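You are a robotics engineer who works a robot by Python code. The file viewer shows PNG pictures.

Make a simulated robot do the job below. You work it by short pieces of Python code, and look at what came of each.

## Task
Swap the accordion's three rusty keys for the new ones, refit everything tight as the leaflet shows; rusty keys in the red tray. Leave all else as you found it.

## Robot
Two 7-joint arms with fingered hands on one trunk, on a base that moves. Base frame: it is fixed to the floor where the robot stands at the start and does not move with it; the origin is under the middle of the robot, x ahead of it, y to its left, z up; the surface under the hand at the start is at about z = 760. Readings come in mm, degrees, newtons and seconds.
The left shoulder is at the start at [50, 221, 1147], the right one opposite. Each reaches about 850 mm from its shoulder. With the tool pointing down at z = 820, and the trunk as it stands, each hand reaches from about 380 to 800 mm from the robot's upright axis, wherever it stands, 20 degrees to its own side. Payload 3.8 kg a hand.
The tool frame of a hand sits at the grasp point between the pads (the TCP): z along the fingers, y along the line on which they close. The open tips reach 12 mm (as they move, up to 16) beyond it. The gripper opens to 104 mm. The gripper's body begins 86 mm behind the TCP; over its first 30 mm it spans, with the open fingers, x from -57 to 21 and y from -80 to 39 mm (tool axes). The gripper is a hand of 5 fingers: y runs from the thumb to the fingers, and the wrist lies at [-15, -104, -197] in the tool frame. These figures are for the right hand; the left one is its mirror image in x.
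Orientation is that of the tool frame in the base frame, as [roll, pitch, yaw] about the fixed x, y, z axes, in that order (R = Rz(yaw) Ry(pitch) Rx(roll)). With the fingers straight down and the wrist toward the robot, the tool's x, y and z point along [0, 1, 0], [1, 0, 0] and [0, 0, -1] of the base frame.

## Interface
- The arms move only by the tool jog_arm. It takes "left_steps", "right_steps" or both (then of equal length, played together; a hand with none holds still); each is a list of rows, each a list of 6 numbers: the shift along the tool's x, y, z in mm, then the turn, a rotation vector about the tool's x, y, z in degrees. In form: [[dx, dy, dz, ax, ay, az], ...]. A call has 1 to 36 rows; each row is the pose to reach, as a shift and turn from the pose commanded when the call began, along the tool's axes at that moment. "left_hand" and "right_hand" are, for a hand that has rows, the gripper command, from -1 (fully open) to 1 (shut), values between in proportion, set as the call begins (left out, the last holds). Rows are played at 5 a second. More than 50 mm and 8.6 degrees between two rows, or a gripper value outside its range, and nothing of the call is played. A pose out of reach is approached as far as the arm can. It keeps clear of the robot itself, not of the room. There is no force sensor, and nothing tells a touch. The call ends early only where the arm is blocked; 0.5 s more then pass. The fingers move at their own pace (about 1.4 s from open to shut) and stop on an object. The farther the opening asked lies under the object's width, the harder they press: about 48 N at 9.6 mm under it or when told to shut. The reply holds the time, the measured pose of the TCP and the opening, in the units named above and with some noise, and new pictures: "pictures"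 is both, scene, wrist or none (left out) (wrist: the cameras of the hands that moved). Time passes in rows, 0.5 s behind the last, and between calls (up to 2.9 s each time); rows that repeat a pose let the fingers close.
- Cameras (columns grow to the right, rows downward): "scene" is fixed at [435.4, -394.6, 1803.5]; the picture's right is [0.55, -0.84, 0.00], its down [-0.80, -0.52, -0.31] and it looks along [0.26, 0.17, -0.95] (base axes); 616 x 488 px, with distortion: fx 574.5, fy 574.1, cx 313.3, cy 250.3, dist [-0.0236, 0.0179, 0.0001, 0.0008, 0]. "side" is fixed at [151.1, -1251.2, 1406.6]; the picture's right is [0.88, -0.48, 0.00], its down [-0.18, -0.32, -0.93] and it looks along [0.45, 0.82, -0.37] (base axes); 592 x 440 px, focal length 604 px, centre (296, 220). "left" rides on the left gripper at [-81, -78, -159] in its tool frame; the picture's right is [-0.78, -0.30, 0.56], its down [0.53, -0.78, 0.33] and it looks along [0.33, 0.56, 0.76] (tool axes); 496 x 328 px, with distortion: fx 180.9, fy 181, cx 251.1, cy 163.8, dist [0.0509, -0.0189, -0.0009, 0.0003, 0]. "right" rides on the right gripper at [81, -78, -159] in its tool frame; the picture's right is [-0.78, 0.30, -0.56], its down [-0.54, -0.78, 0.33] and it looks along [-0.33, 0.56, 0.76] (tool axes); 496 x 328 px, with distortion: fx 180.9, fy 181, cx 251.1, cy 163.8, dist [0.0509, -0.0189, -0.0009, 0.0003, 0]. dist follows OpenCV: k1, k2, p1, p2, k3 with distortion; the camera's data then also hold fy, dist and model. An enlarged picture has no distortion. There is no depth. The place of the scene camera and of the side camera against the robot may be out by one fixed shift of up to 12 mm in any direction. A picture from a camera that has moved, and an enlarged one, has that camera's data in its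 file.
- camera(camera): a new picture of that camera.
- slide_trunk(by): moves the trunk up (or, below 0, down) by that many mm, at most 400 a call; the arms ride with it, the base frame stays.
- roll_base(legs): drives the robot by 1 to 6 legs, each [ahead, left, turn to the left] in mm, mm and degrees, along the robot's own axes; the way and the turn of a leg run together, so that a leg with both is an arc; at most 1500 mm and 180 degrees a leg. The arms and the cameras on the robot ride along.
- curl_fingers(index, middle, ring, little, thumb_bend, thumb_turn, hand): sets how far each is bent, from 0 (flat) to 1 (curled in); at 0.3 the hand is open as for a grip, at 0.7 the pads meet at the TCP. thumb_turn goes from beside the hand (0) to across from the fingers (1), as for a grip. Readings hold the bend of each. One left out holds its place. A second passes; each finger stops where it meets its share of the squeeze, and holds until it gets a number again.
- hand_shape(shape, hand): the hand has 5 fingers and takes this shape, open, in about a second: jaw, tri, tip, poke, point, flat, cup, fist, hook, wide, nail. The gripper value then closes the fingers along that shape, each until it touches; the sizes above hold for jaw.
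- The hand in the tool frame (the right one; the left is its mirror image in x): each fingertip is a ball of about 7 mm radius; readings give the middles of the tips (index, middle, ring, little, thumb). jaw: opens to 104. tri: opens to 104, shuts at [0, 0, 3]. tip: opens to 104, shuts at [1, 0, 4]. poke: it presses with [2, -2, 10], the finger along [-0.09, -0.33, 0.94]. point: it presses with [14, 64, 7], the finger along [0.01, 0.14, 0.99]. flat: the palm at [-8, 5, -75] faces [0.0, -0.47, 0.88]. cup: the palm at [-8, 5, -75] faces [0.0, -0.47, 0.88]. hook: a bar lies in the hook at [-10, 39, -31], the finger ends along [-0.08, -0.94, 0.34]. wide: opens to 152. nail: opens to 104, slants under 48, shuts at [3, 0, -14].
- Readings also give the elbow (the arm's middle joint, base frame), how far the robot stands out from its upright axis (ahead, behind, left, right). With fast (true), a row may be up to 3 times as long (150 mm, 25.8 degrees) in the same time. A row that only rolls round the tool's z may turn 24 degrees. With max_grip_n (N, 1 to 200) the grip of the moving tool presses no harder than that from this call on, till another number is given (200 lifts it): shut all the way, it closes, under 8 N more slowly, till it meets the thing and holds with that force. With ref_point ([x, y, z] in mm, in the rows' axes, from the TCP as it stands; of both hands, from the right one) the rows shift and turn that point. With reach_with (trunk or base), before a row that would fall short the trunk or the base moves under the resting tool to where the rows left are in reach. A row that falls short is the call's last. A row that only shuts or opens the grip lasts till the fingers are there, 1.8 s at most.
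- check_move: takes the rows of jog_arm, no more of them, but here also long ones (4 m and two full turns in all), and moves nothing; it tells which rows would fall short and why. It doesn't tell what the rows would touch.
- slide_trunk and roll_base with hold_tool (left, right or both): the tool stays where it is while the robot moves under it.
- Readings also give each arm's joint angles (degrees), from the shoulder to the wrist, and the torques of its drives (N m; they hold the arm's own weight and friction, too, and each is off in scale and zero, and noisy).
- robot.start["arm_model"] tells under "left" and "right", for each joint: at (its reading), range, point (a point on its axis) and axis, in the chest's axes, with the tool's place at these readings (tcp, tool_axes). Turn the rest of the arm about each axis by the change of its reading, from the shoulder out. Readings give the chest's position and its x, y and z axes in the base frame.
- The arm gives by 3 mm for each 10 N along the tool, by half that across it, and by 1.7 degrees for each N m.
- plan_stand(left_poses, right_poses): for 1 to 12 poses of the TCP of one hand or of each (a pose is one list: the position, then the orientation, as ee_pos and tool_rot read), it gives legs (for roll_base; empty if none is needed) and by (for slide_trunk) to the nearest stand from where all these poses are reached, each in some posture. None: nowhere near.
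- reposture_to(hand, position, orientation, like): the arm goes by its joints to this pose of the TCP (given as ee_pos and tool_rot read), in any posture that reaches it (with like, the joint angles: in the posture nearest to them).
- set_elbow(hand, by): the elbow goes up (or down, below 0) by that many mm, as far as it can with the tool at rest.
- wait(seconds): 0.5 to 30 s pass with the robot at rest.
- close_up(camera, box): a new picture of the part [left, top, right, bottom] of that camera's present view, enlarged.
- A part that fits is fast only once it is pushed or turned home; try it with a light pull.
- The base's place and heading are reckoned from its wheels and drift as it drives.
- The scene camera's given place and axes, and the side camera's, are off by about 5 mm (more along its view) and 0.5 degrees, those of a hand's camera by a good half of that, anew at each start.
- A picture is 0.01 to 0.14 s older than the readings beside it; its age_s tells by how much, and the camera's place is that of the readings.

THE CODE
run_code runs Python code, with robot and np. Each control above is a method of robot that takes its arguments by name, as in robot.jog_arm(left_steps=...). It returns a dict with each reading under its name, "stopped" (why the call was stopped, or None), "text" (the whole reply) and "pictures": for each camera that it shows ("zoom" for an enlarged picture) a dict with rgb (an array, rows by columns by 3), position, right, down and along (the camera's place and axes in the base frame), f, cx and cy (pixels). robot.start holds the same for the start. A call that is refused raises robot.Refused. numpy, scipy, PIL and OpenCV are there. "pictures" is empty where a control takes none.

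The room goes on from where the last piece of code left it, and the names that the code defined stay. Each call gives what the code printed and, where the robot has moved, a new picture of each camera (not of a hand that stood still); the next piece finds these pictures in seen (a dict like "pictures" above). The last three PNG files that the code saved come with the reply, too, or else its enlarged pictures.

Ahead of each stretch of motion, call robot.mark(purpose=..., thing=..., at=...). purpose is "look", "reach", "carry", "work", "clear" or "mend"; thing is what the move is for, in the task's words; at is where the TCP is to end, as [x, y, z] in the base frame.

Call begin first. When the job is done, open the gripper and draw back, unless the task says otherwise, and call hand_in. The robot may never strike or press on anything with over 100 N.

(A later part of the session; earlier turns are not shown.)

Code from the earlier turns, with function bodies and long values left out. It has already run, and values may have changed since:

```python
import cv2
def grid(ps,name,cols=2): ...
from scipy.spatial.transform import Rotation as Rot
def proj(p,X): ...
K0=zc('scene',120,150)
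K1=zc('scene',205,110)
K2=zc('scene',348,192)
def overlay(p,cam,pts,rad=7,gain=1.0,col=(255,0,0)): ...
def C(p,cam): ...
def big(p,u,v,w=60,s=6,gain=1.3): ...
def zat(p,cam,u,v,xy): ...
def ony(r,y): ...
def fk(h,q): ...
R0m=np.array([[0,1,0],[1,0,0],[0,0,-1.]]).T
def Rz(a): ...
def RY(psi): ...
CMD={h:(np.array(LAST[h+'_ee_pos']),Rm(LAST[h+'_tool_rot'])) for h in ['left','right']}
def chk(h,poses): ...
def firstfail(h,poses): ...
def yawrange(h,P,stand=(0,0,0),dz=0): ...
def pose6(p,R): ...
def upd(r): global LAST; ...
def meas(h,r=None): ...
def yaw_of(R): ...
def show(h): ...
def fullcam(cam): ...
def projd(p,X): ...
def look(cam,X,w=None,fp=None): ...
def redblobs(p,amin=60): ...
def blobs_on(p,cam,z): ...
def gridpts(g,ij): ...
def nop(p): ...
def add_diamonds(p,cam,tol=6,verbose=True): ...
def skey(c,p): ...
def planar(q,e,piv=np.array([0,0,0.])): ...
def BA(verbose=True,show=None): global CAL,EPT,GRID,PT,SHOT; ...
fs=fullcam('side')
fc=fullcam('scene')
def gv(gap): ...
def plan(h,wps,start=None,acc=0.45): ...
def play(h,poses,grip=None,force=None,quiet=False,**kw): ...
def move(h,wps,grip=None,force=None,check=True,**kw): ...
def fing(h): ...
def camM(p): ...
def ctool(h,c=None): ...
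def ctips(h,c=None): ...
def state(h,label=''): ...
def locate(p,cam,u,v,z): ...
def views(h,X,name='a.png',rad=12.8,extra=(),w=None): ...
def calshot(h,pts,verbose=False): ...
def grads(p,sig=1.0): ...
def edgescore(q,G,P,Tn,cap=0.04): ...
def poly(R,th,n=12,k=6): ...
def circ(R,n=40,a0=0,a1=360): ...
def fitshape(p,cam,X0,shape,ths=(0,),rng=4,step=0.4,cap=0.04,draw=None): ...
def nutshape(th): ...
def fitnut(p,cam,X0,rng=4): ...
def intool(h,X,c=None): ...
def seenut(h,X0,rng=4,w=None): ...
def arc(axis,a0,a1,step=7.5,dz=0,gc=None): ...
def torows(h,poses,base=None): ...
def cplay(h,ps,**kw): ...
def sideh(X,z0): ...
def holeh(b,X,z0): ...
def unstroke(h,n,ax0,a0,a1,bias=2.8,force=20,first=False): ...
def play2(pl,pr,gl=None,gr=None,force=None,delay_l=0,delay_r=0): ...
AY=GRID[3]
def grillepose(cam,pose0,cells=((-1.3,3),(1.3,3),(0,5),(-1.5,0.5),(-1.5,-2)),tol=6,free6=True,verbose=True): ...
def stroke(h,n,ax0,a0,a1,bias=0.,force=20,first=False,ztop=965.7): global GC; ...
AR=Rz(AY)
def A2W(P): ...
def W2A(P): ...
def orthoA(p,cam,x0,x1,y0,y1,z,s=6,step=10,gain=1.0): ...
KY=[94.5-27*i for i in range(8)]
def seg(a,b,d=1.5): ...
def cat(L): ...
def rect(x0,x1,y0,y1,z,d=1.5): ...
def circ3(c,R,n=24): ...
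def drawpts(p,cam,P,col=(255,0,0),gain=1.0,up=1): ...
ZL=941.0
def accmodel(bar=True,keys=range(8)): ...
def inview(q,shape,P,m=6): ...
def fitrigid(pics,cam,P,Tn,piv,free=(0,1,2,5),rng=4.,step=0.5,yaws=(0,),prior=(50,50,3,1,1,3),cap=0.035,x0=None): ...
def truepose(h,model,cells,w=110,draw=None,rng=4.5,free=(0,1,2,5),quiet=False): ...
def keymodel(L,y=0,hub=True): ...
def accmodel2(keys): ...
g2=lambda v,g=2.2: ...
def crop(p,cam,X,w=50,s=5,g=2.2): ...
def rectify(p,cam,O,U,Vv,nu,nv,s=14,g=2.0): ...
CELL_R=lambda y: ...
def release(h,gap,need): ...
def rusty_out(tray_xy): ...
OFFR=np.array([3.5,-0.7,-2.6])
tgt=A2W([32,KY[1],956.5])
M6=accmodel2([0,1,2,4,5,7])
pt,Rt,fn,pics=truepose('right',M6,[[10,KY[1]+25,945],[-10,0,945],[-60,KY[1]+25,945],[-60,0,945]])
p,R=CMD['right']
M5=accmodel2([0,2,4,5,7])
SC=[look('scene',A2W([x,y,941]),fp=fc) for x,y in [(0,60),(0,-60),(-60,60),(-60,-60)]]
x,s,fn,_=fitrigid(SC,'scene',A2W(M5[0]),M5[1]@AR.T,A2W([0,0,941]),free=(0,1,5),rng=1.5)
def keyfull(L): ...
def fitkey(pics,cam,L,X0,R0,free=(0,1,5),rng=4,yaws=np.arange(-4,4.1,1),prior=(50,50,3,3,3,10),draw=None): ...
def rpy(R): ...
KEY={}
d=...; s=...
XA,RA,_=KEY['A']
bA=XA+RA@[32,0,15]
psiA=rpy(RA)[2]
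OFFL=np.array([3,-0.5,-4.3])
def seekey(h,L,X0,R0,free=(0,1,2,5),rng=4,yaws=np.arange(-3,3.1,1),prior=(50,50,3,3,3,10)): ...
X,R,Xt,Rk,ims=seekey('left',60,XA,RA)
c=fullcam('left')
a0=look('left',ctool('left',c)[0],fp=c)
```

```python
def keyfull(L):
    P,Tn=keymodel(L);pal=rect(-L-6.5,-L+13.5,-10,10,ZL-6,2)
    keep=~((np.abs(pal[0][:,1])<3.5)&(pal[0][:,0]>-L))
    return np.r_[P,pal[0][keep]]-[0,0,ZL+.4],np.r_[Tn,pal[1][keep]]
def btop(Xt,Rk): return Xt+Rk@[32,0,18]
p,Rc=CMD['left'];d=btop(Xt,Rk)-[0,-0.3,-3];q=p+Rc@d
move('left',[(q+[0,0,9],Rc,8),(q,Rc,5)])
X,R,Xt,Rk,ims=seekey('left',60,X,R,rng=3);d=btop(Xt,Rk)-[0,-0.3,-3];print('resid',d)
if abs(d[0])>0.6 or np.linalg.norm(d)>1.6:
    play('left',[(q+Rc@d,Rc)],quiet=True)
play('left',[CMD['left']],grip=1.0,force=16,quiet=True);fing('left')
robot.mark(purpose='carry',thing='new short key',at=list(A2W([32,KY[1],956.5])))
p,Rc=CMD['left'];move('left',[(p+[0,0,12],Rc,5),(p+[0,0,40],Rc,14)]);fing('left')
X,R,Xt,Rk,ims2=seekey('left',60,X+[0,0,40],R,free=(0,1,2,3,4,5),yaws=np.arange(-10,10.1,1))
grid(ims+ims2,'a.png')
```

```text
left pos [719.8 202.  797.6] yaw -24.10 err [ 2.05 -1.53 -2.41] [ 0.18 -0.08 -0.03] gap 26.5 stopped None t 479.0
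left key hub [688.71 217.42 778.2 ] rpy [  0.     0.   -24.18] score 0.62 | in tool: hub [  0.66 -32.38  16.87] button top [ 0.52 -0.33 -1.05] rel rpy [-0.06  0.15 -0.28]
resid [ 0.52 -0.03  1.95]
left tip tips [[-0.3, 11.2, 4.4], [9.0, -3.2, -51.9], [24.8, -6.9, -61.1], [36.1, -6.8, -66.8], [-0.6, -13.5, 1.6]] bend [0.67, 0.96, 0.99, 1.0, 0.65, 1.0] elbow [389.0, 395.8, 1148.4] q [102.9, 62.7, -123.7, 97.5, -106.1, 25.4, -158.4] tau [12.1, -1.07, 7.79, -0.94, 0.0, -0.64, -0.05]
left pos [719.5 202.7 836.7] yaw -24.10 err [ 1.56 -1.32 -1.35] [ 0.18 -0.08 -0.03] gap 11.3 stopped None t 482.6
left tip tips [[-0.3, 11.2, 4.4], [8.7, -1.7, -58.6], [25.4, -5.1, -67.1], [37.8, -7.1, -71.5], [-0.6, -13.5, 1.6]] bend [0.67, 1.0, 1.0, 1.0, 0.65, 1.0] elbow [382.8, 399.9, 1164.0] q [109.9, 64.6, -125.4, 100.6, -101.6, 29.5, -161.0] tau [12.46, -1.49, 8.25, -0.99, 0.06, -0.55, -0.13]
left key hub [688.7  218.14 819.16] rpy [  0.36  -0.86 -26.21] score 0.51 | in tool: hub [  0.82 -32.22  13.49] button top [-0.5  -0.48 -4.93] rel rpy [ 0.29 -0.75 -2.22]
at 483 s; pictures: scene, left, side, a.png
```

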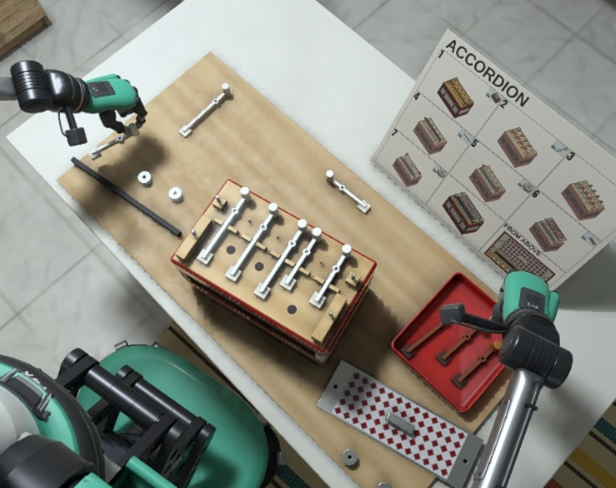

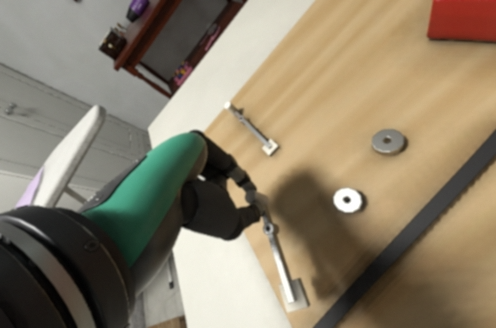

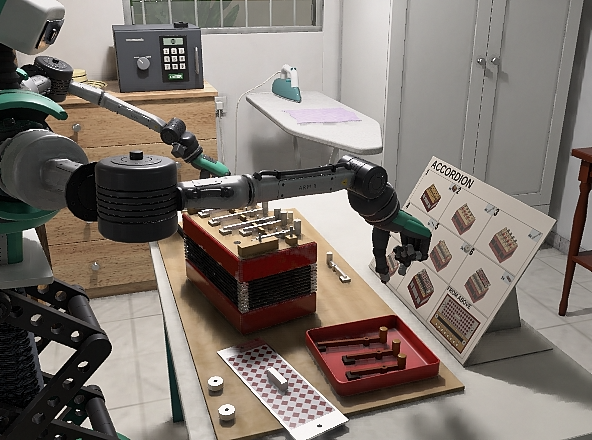

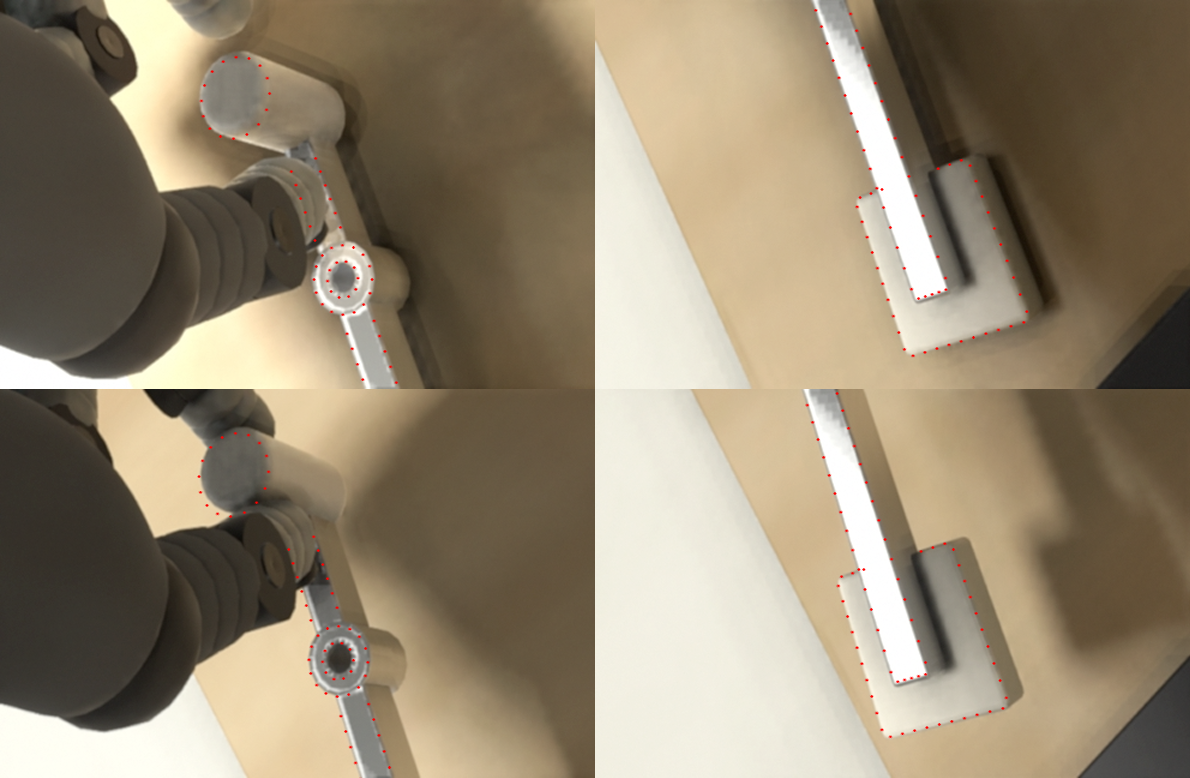

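```python
CAL['id']=np.zeros(6)
def handfix(h,model,cells,w=110,rng=4.5):
    """returns true TCP pose and a function that gives corrected enlarged pictures of that hand's camera"""
    c=fullcam(h);pics=[look(h,A2W(x),fp=c,w=w) for x in cells];P=A2W(model[0]);Tn=model[1]@AR.T
    p,R=ctool(h,c);x,s,fn,Rr=fitrigid(pics,h,P,Tn,p.copy(),free=(0,1,2,5),rng=rng)
    pt=p-Rr.T@x[:3];Rt=Rr.T@R
    def fix(pic):
        q=C(pic,h);q['position']=p+Rr.T@(q['position']-p-x[:3])
        for k in ['right','down','along']: q[k]=Rr.T@q[k]
        q['cam']='id';return q
    def lookfix(X,w=100): return fix(look(h,fn(X),fp=c,w=w))
    print(h,'TCP acc',W2A(pt),'yaw %.2f'%(yaw_of(Rt)-AY),'score %.2f'%s,'true-cmd',pt-CMD[h][0])
    return pt,Rt,lookfix,[fix(q) for q in pics]
def sidepic(X,w=98):
    b=look('side',X,fp=fs,w=w);b['cam']='side';return b
def keyover(h,L,Xt,Rk,model,cells,yaws=np.arange(-6,6.1,1),side=True,name='a.png',rng=3):
    pt,Rt,lf,pics=handfix(h,model,cells)
    X0=pt+Rt@Xt;R0=Rt@Rk
    ps=[lf(X0+R0@[10,0,0]),lf(X0+R0@[-L+10,0,0])]
    X,R,s,ims=fitkey(ps,'id',L,X0,R0,free=(0,1,5),rng=rng,yaws=yaws)
    if side: ps=ps+[sidepic(X+R@[-25,0,0])]
    P,Tn=keyfull(L);Pw=X+P@R.T
    x,s,fn,Rr=fitrigid(ps,'id',Pw,Tn@R.T,X.copy(),free=(0,1,2,3,4,5),prior=(50,50,5,3,4,10),x0=np.zeros(6))
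    X=X+x[:3];R=Rr@R
    Xt2=Rt.T@(X-pt);Rk2=Rt.T@R
    print('key hub top acc',W2A(X),'bottom',W2A(X+R@[0,0,-14]),'rpy rel',rpy(AR.T@R),'score %.2f'%s,'in tool',Xt2)
    Pm_=A2W(model[0]);ims=[]
    for p in ps:
        im=drawpts(p,p['cam'],np.r_[fn(Pw)],gain=1.3,up=1.4)
        for u in (proj(C(p,p['cam']),Pm_)+.5)*1.4-.5:
            if np.abs(u).max()<3000: cv2.circle(im,(int(u[0]*16),int(u[1]*16)),10,(0,160,255),-1,cv2.LINE_AA,4)
        ims.append(im)
    grid(ims,name,2)
    return X,R,Xt2,Rk2,pt,Rt
def keytarget(slot,up,Xt,Rk):
    """tool pose that puts the held key level over its pin, 'up' mm above its seat"""
    Rtool=AR@Rk.T;return A2W([0,KY[slot],ZL+.4+up])-Rtool@Xt,Rtool
OFFL=np.array([3.4,0.3,-4.8]);q,Rq=keytarget(1,17,Xt,Rk);Rq=RY(yaw_of(Rq))
p,Rc=CMD['left']
move('left',[([715,170,960],RY(-14),38),([700,40,1015],RY(-3),36),(q-OFFL+[0,12,36],Rq,30),(q-OFFL+[0,0,14],Rq,14),(q-OFFL,Rq,7)]);fing('left')
CELL_A=[[0,KY[1]-30,941],[0,-40,941],[-70,KY[1]-30,941],[-70,KY[1]+30,941]]
X,R,Xt,Rk,pt,Rt=keyover('left',60,Xt,Rk,M5,CELL_A)
```

```text
left pos [ 689.7 -126.1  974.7] yaw 4.50 err [ 2.43 -0.27 -1.56] [ 0.12 -0.19  0.01] gap 10.9 stopped None t 487.1
left tip tips [[-1.2, 10.1, 4.2], [8.7, -1.7, -58.6], [25.4, -5.1, -67.1], [37.8, -7.1, -71.5], [-2.0, -13.3, 1.6]] bend [0.67, 1.0, 1.0, 1.0, 0.65, 1.0] elbow [508.0, 185.9, 1244.2] q [119.7, 13.0, -109.2, 97.9, -108.4, 73.2, -85.9] tau [14.67, 1.15, 7.54, -3.31, -0.54, 0.14, -0.08]
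left TCP acc [ 32.35  68.66 972.36] yaw 2.39 score 0.69 true-cmd [ 3.32  0.96 -3.91]
key hub top acc [  0.21  64.79 958.45] bottom [  0.5   64.96 944.45] rpy rel [ 0.55 -1.26  5.16] score 0.33 in tool [ -2.51 -32.33  13.77]
at 487 s; pictures: scene, left, side, a.png
```

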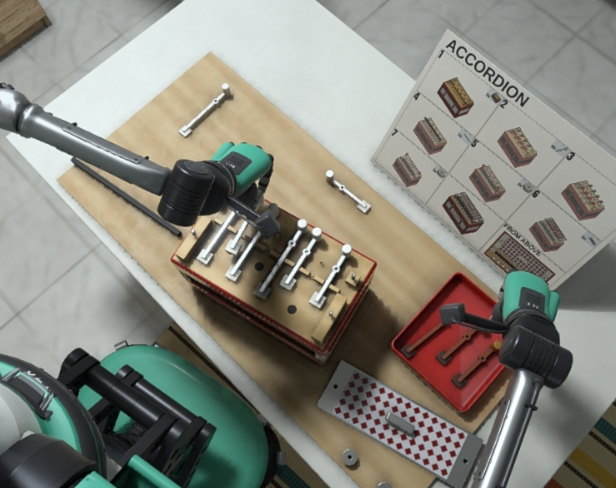

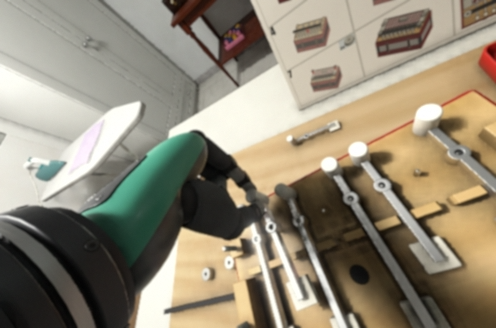

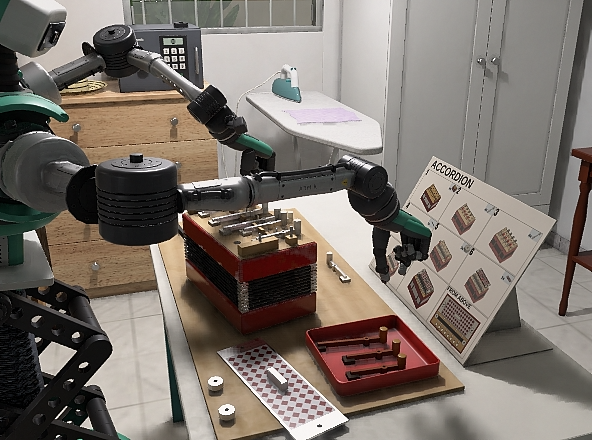

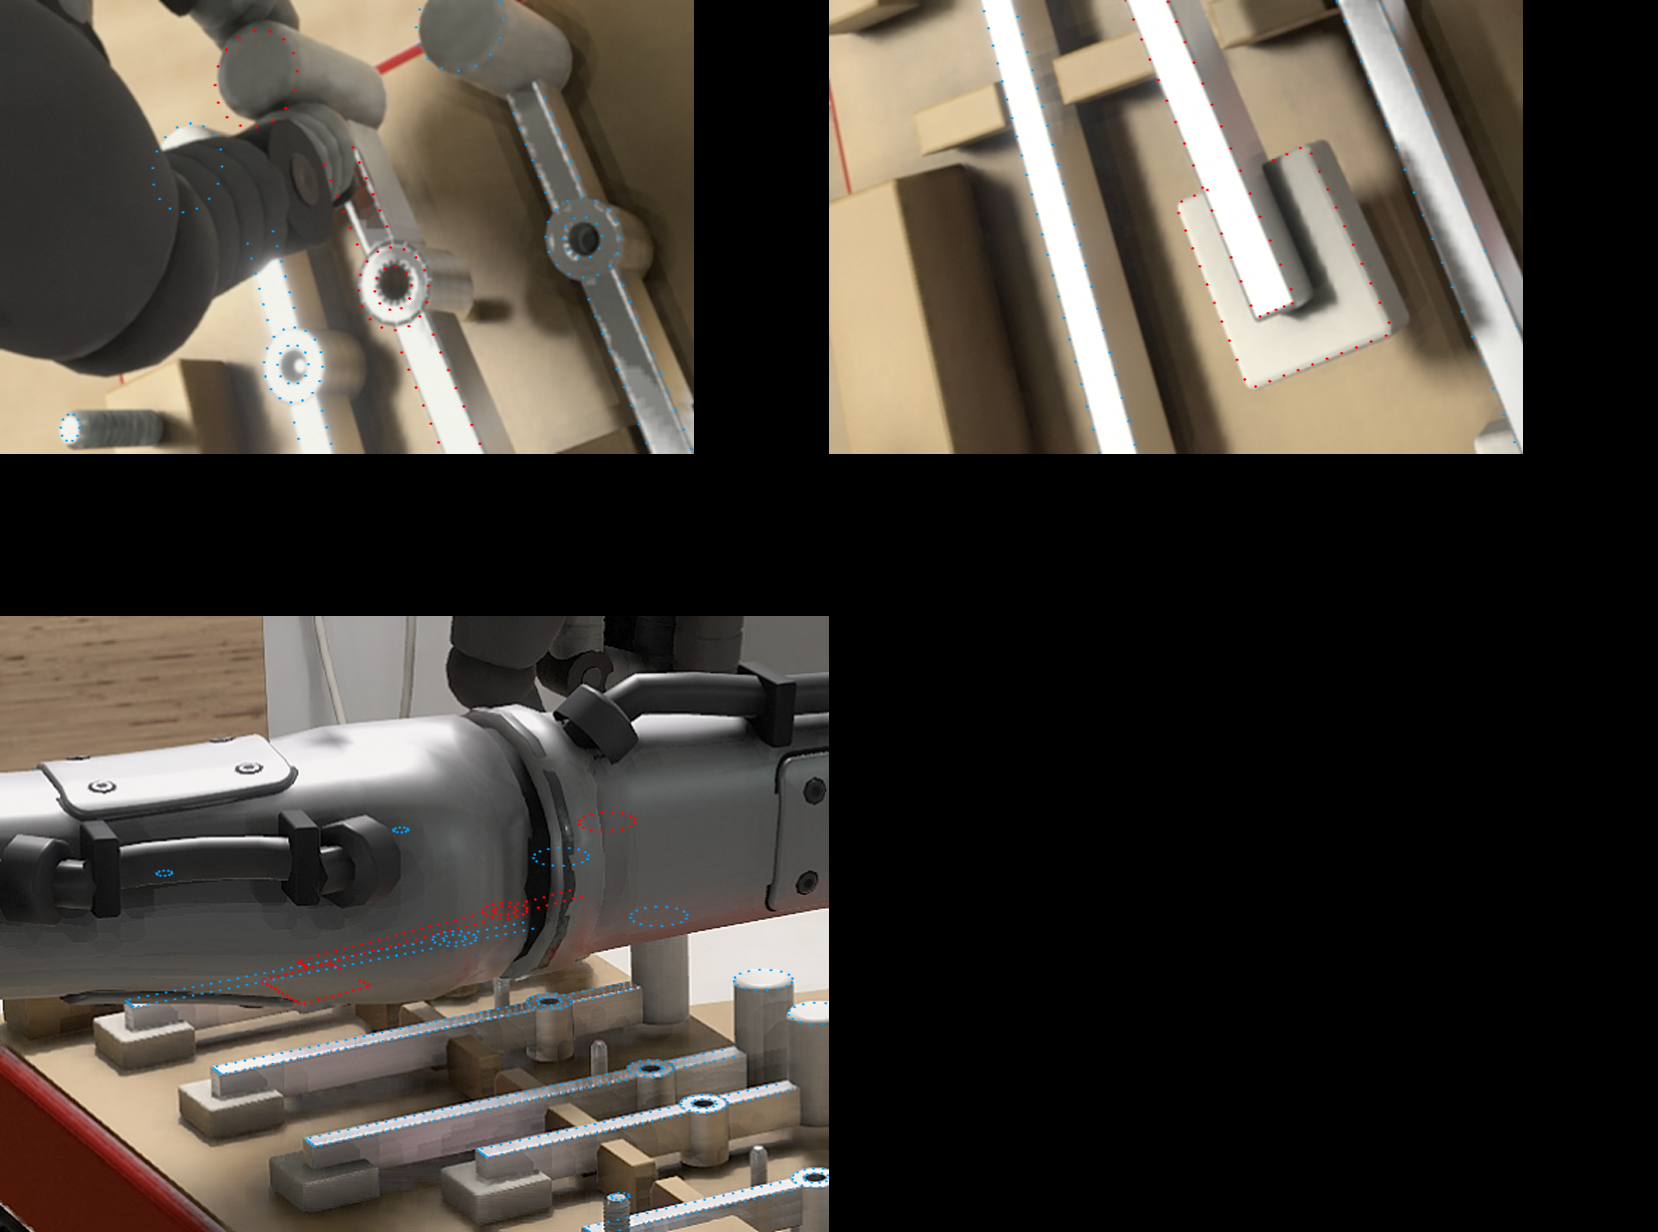

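```python
def correct(h,slot,up,X,R,pt,Rt,tilt=0.0):
    """commanded pose that brings the measured key over its pin"""
    dR=AR@R.T;rv=Rot.from_matrix(dR).as_rotvec();rv[:2]*=tilt;dR=Rot.from_rotvec(rv).as_matrix()
    hub=X+R@[0,0,-14];want=A2W([0,KY[slot],ZL+.4-14+up])
    p_new=want-dR@(hub-pt);pc,Rc=CMD[h]
    return pc+(p_new-pt),dR@Rc
q,Rq=correct('left',1,15,X,R,pt,Rt,tilt=0.6)
pl=plan('left',[(q,Rq,3,2.5)])
pr=plan('right',[([790,-400,1000],RY(35)),([800,-340,1020],RY(48))])
play2(pl,pr,gr=gv(26),delay_l=1);fing('right');fing('left')
X,R,Xt,Rk,pt,Rt=keyover('left',60,Xt,Rk,M5,CELL_A)
```

```text
left pos [ 690.1 -126.4  971.1] yaw -0.60 err [ 2.75 -0.4  -2.68] [-0.03 -0.04  0.08] gap 10.8 stopped None t 489.6
right pos [ 801.8 -343.2 1017.6] yaw 48.20 err [ 1.8 -3.2 -2.4] [-0.13 -0.15  0.2 ] gap 28.0 stopped None t 489.6
right tip tips [[-0.6, 19.8, 4.0], [-8.0, -3.1, -47.3], [-24.3, -6.7, -56.0], [-36.4, -7.8, -62.3], [0.1, -21.2, 2.9]] bend [0.59, 0.93, 0.95, 0.96, 0.59, 1.0] elbow [437.3, -503.6, 1181.8] q [108.3, 50.7, -96.3, 68.7, 115.4, -63.0, -34.5] tau [14.19, -1.92, 7.22, -1.15, 0.3, 0.51, 0.03]
left tip tips [[-0.8, 11.4, 3.6], [8.7, -1.7, -58.6], [25.4, -5.1, -67.1], [37.8, -7.1, -71.5], [-0.6, -13.2, 1.7]] bend [0.67, 1.0, 1.0, 1.0, 0.65, 1.0] elbow [505.2, 197.3, 1241.3] q [119.4, 14.6, -109.4, 98.6, -108.2, 69.4, -90.6] tau [14.44, 1.38, 7.48, -3.23, -0.51, 0.06, -0.09]
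left TCP acc [ 31.88  68.   969.6 ] yaw -2.60 score 0.67 true-cmd [ 2.81  0.46 -4.18]
key hub top acc [ -0.37  65.81 959.35] bottom [ -0.69  65.57 945.35] rpy rel [-1.03  1.29 -1.51] score 0.69 in tool [ -3.54 -32.02  10.61]
at 490 s; pictures: scene, right, left, side, a.png
```

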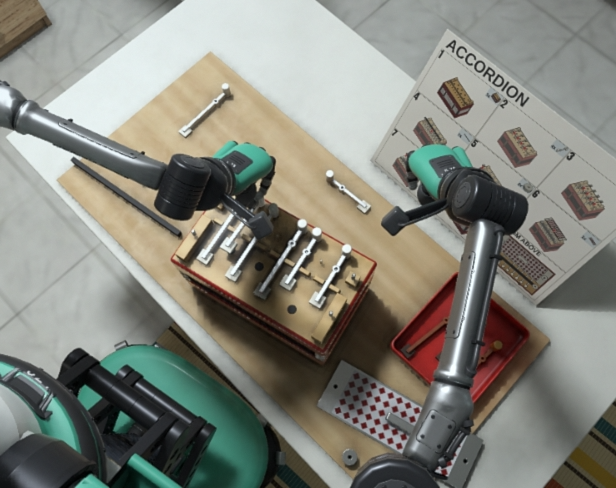

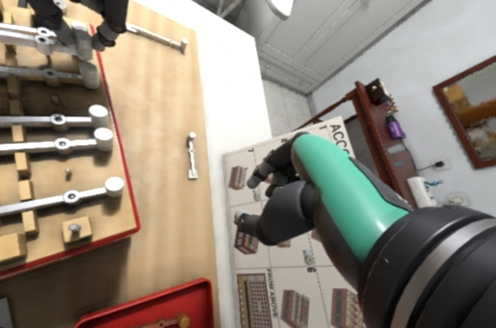

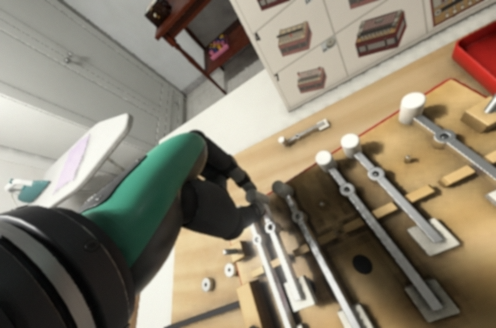

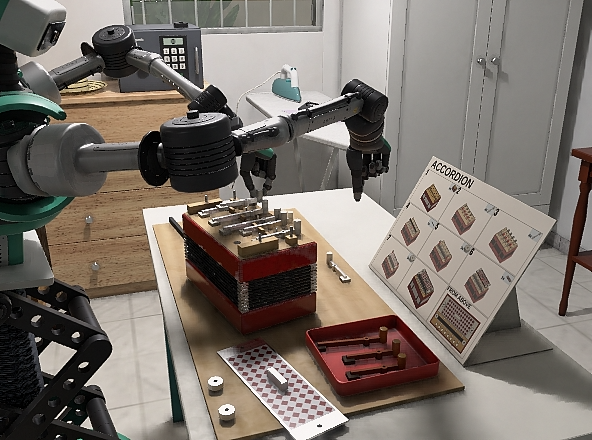

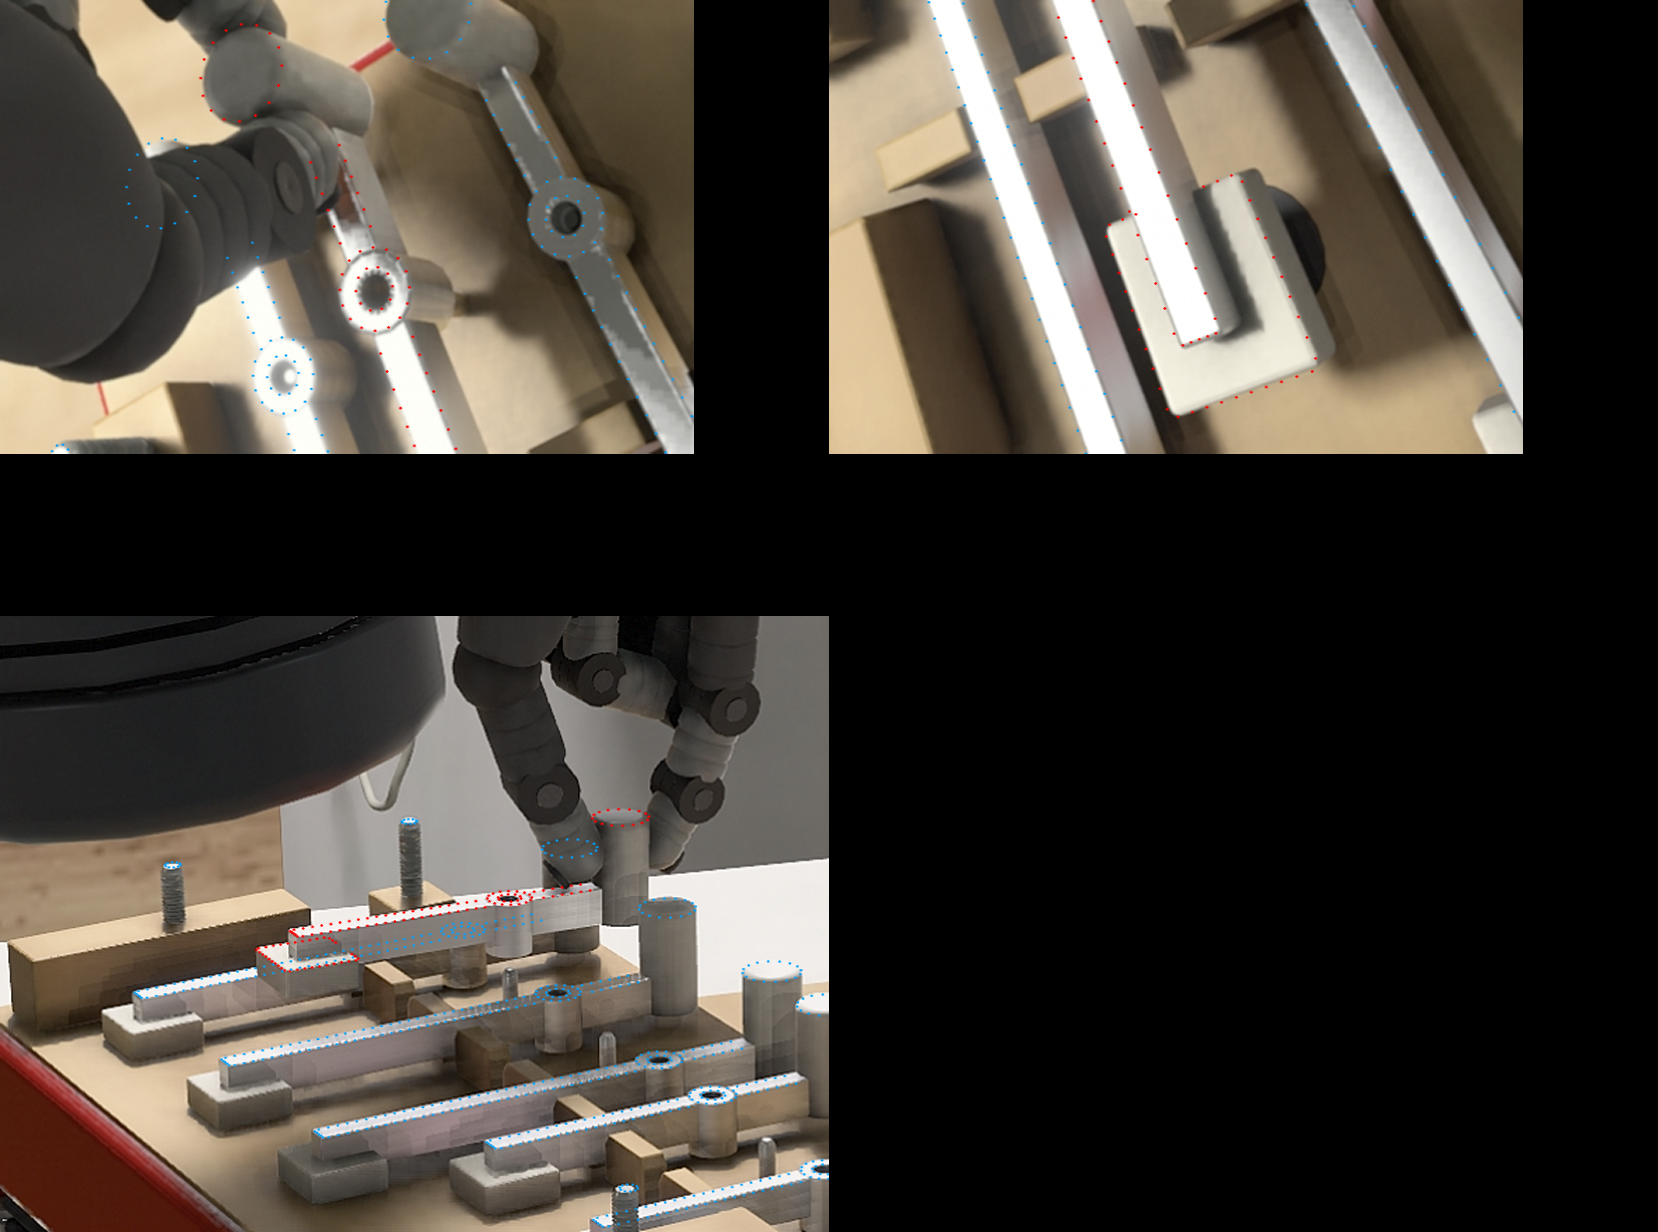

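```python
def keyover(h,L,Xt,Rk,model,cells,yaws=np.arange(-6,6.1,1),other=None,name='a.png',rng=3,side=True):
    pt,Rt,lf,pics=handfix(h,model,cells)
    X0=pt+Rt@Xt;R0=Rt@Rk
    ps=[lf(X0+R0@[10,0,0]),lf(X0+R0@[-L+10,0,0])]
    X,R,s,ims=fitkey(ps,'id',L,X0,R0,free=(0,1,5),rng=rng,yaws=yaws)
    if side: ps=ps+[sidepic(X+R@[-25,0,0])]
    if other:
        _,_,lf2,_=handfix(other[0],model,other[1]);ps.append(lf2(X+R@[0,0,-5]))
    P,Tn=keyfull(L);Pw=X+P@R.T
    x,s,fn,Rr=fitrigid(ps,'id',Pw,Tn@R.T,X.copy(),free=(0,1,2,3,4,5),prior=(50,50,5,3,4,10),x0=np.zeros(6))
    X=X+x[:3];R=Rr@R
    Xt2=Rt.T@(X-pt);Rk2=Rt.T@R
    print('key hub top acc',W2A(X),'bottom',W2A(X+R@[0,0,-14]),'rpy rel',rpy(AR.T@R),'score %.2f'%s,'in tool',Xt2)
    Pm_=A2W(np.r_[model[0],np.concatenate([circ3([0,KY[i],z],r,8)[0] for i in (1,3,6) for z,r in [(939.5,1),(927.5,1.9)]])]);ims=[]
    bot=X+circ3([0,0,-14],5.7,20)[0]@R.T
    for p in ps:
        im=drawpts(p,p['cam'],np.r_[fn(Pw),bot],gain=1.3,up=1.4)
        for u in (proj(C(p,p['cam']),Pm_)+.5)*1.4-.5:
            if np.abs(u).max()<3000: cv2.circle(im,(int(u[0]*16),int(u[1]*16)),10,(0,160,255),-1,cv2.LINE_AA,4)
        ims.append(im)
    grid(ims,name,2)
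    return X,R,Xt2,Rk2,pt,Rt
CELL_RC=[[0,20,941],[0,-40,941],[0,-100,941],[10,70,941]]
X,R,Xt,Rk,pt,Rt=keyover('left',60,Xt,Rk,M5,CELL_A,other=('right',CELL_RC))
```

```text
left TCP acc [ 31.87  68.02 969.59] yaw -2.59 score 0.67 true-cmd [ 2.8   0.48 -4.2 ]
right TCP acc [ 138.06 -150.43 1016.66] yaw 46.02 score 0.67 true-cmd [ 4.93  0.42 -3.34]
key hub top acc [ -0.39  65.91 959.25] bottom [ -0.73  65.75 945.25] rpy rel [-0.71  1.4  -1.39] score 0.65 in tool [ -3.45 -32.03  10.7 ]
at 490 s; pictures: a.png
```

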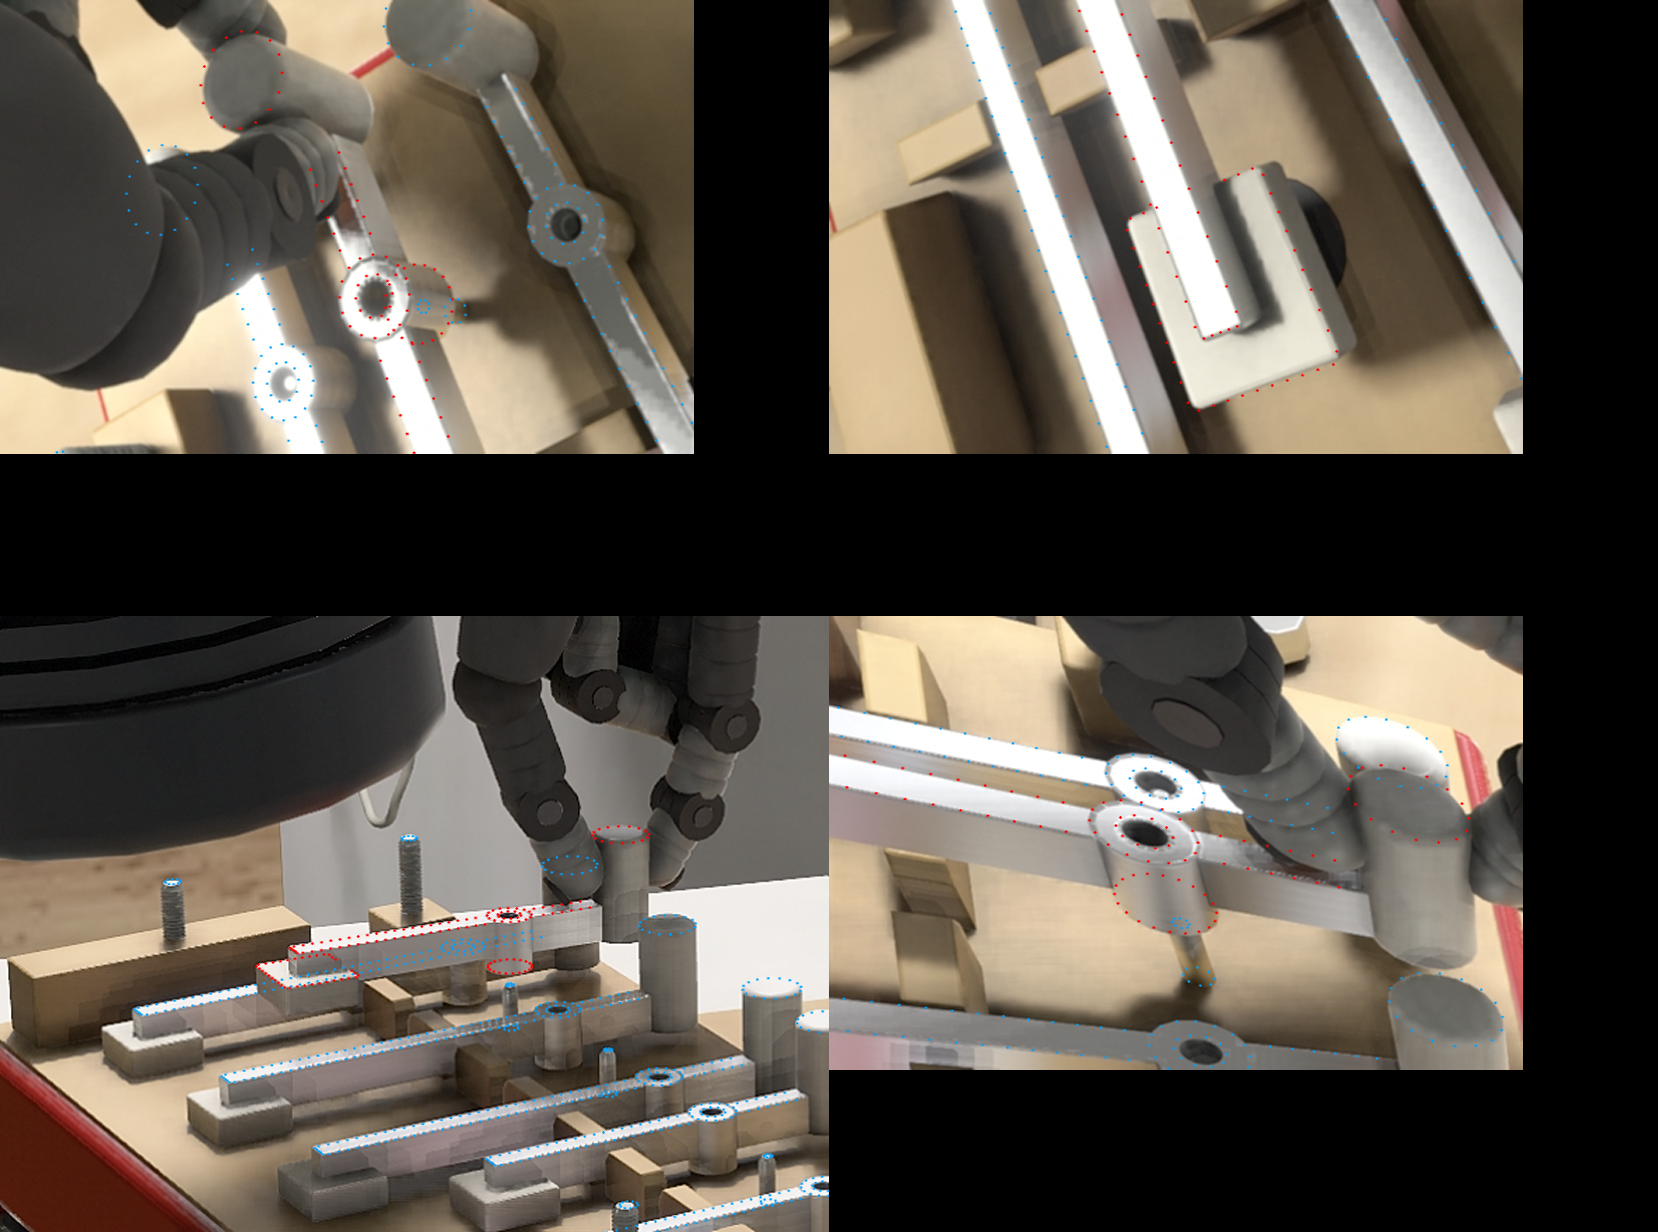

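```python
robot.mark(purpose='work',thing='new short key',at=list(A2W([32,KY[1],952])))
q,Rq=correct('left',1,13.5,X,R,pt,Rt,tilt=0.8)
move('left',[(q,Rq,2.5,1.5)],check=False)
X,R,Xt,Rk,pt,Rt=keyover('left',60,Xt,Rk,M5,CELL_A,other=('right',CELL_RC),rng=2,yaws=np.arange(-3,3.1,1))
e=W2A(X+R@[0,0,-14])-[0,KY[1],0];print('miss',e)
if np.linalg.norm(e[:2])<0.9:
    q,Rq=correct('left',1,13.5,X,R,pt,Rt,tilt=0.0)
    move('left',[(q+[0,0,-1],Rq,1.5),(q+[0,0,-7],Rq,2)],check=False);fing('left')
    X,R,Xt,Rk,pt,Rt=keyover('left',60,Xt,Rk,M5,CELL_A,other=('right',CELL_RC),rng=2,yaws=np.arange(-3,3.1,1),name='b.png')
```

```text
left pos [ 690.8 -123.7  966.5] yaw 0.60 err [ 3.36  0.01 -3.59] [-0.03  0.06 -0.1 ] gap 10.8 stopped None t 490.4
left TCP acc [ 32.1   70.56 965.48] yaw -1.60 score 0.64 true-cmd [ 2.83  0.72 -4.6 ]
right TCP acc [ 137.88 -150.45 1016.57] yaw 46.00 score 0.69 true-cmd [ 4.75  0.39 -3.43]
key hub top acc [  0.12  68.11 954.34] bottom [ -0.06  68.1  940.34] rpy rel [-0.06  0.75 -0.17] score 0.66 in tool [ -3.35 -31.99  10.87]
miss [ -0.06   0.6  940.34]
left pos [ 689.6 -125.2  960.4] yaw 1.00 err [ 2.08 -0.99 -3.25] [-0.13 -0.04  0.13] gap 10.8 stopped None t 491.7
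left tip tips [[-0.8, 11.4, 3.6], [8.7, -1.7, -58.6], [25.4, -5.1, -67.1], [37.8, -7.1, -71.5], [-0.6, -13.2, 1.7]] bend [0.67, 1.0, 1.0, 1.0, 0.65, 1.0] elbow [506.9, 189.0, 1238.9] q [118.9, 13.9, -110.7, 99.2, -110.4, 70.0, -87.4] tau [14.19, 0.79, 7.46, -3.53, -0.61, 0.11, -0.06]
left TCP acc [ 32.58  70.17 958.74] yaw -1.12 score 0.63 true-cmd [ 3.25  0.86 -4.91]
right TCP acc [ 138.05 -150.18 1016.71] yaw 46.11 score 0.67 true-cmd [ 4.91  0.66 -3.29]
key hub top acc [  0.5   68.11 947.51] bottom [  0.34  68.12 933.51] rpy rel [ 0.04  0.65 -0.21] score 0.69 in tool [ -2.7  -32.12  10.95]
at 492 s; pictures: scene, left, side, a.png, b.png
```

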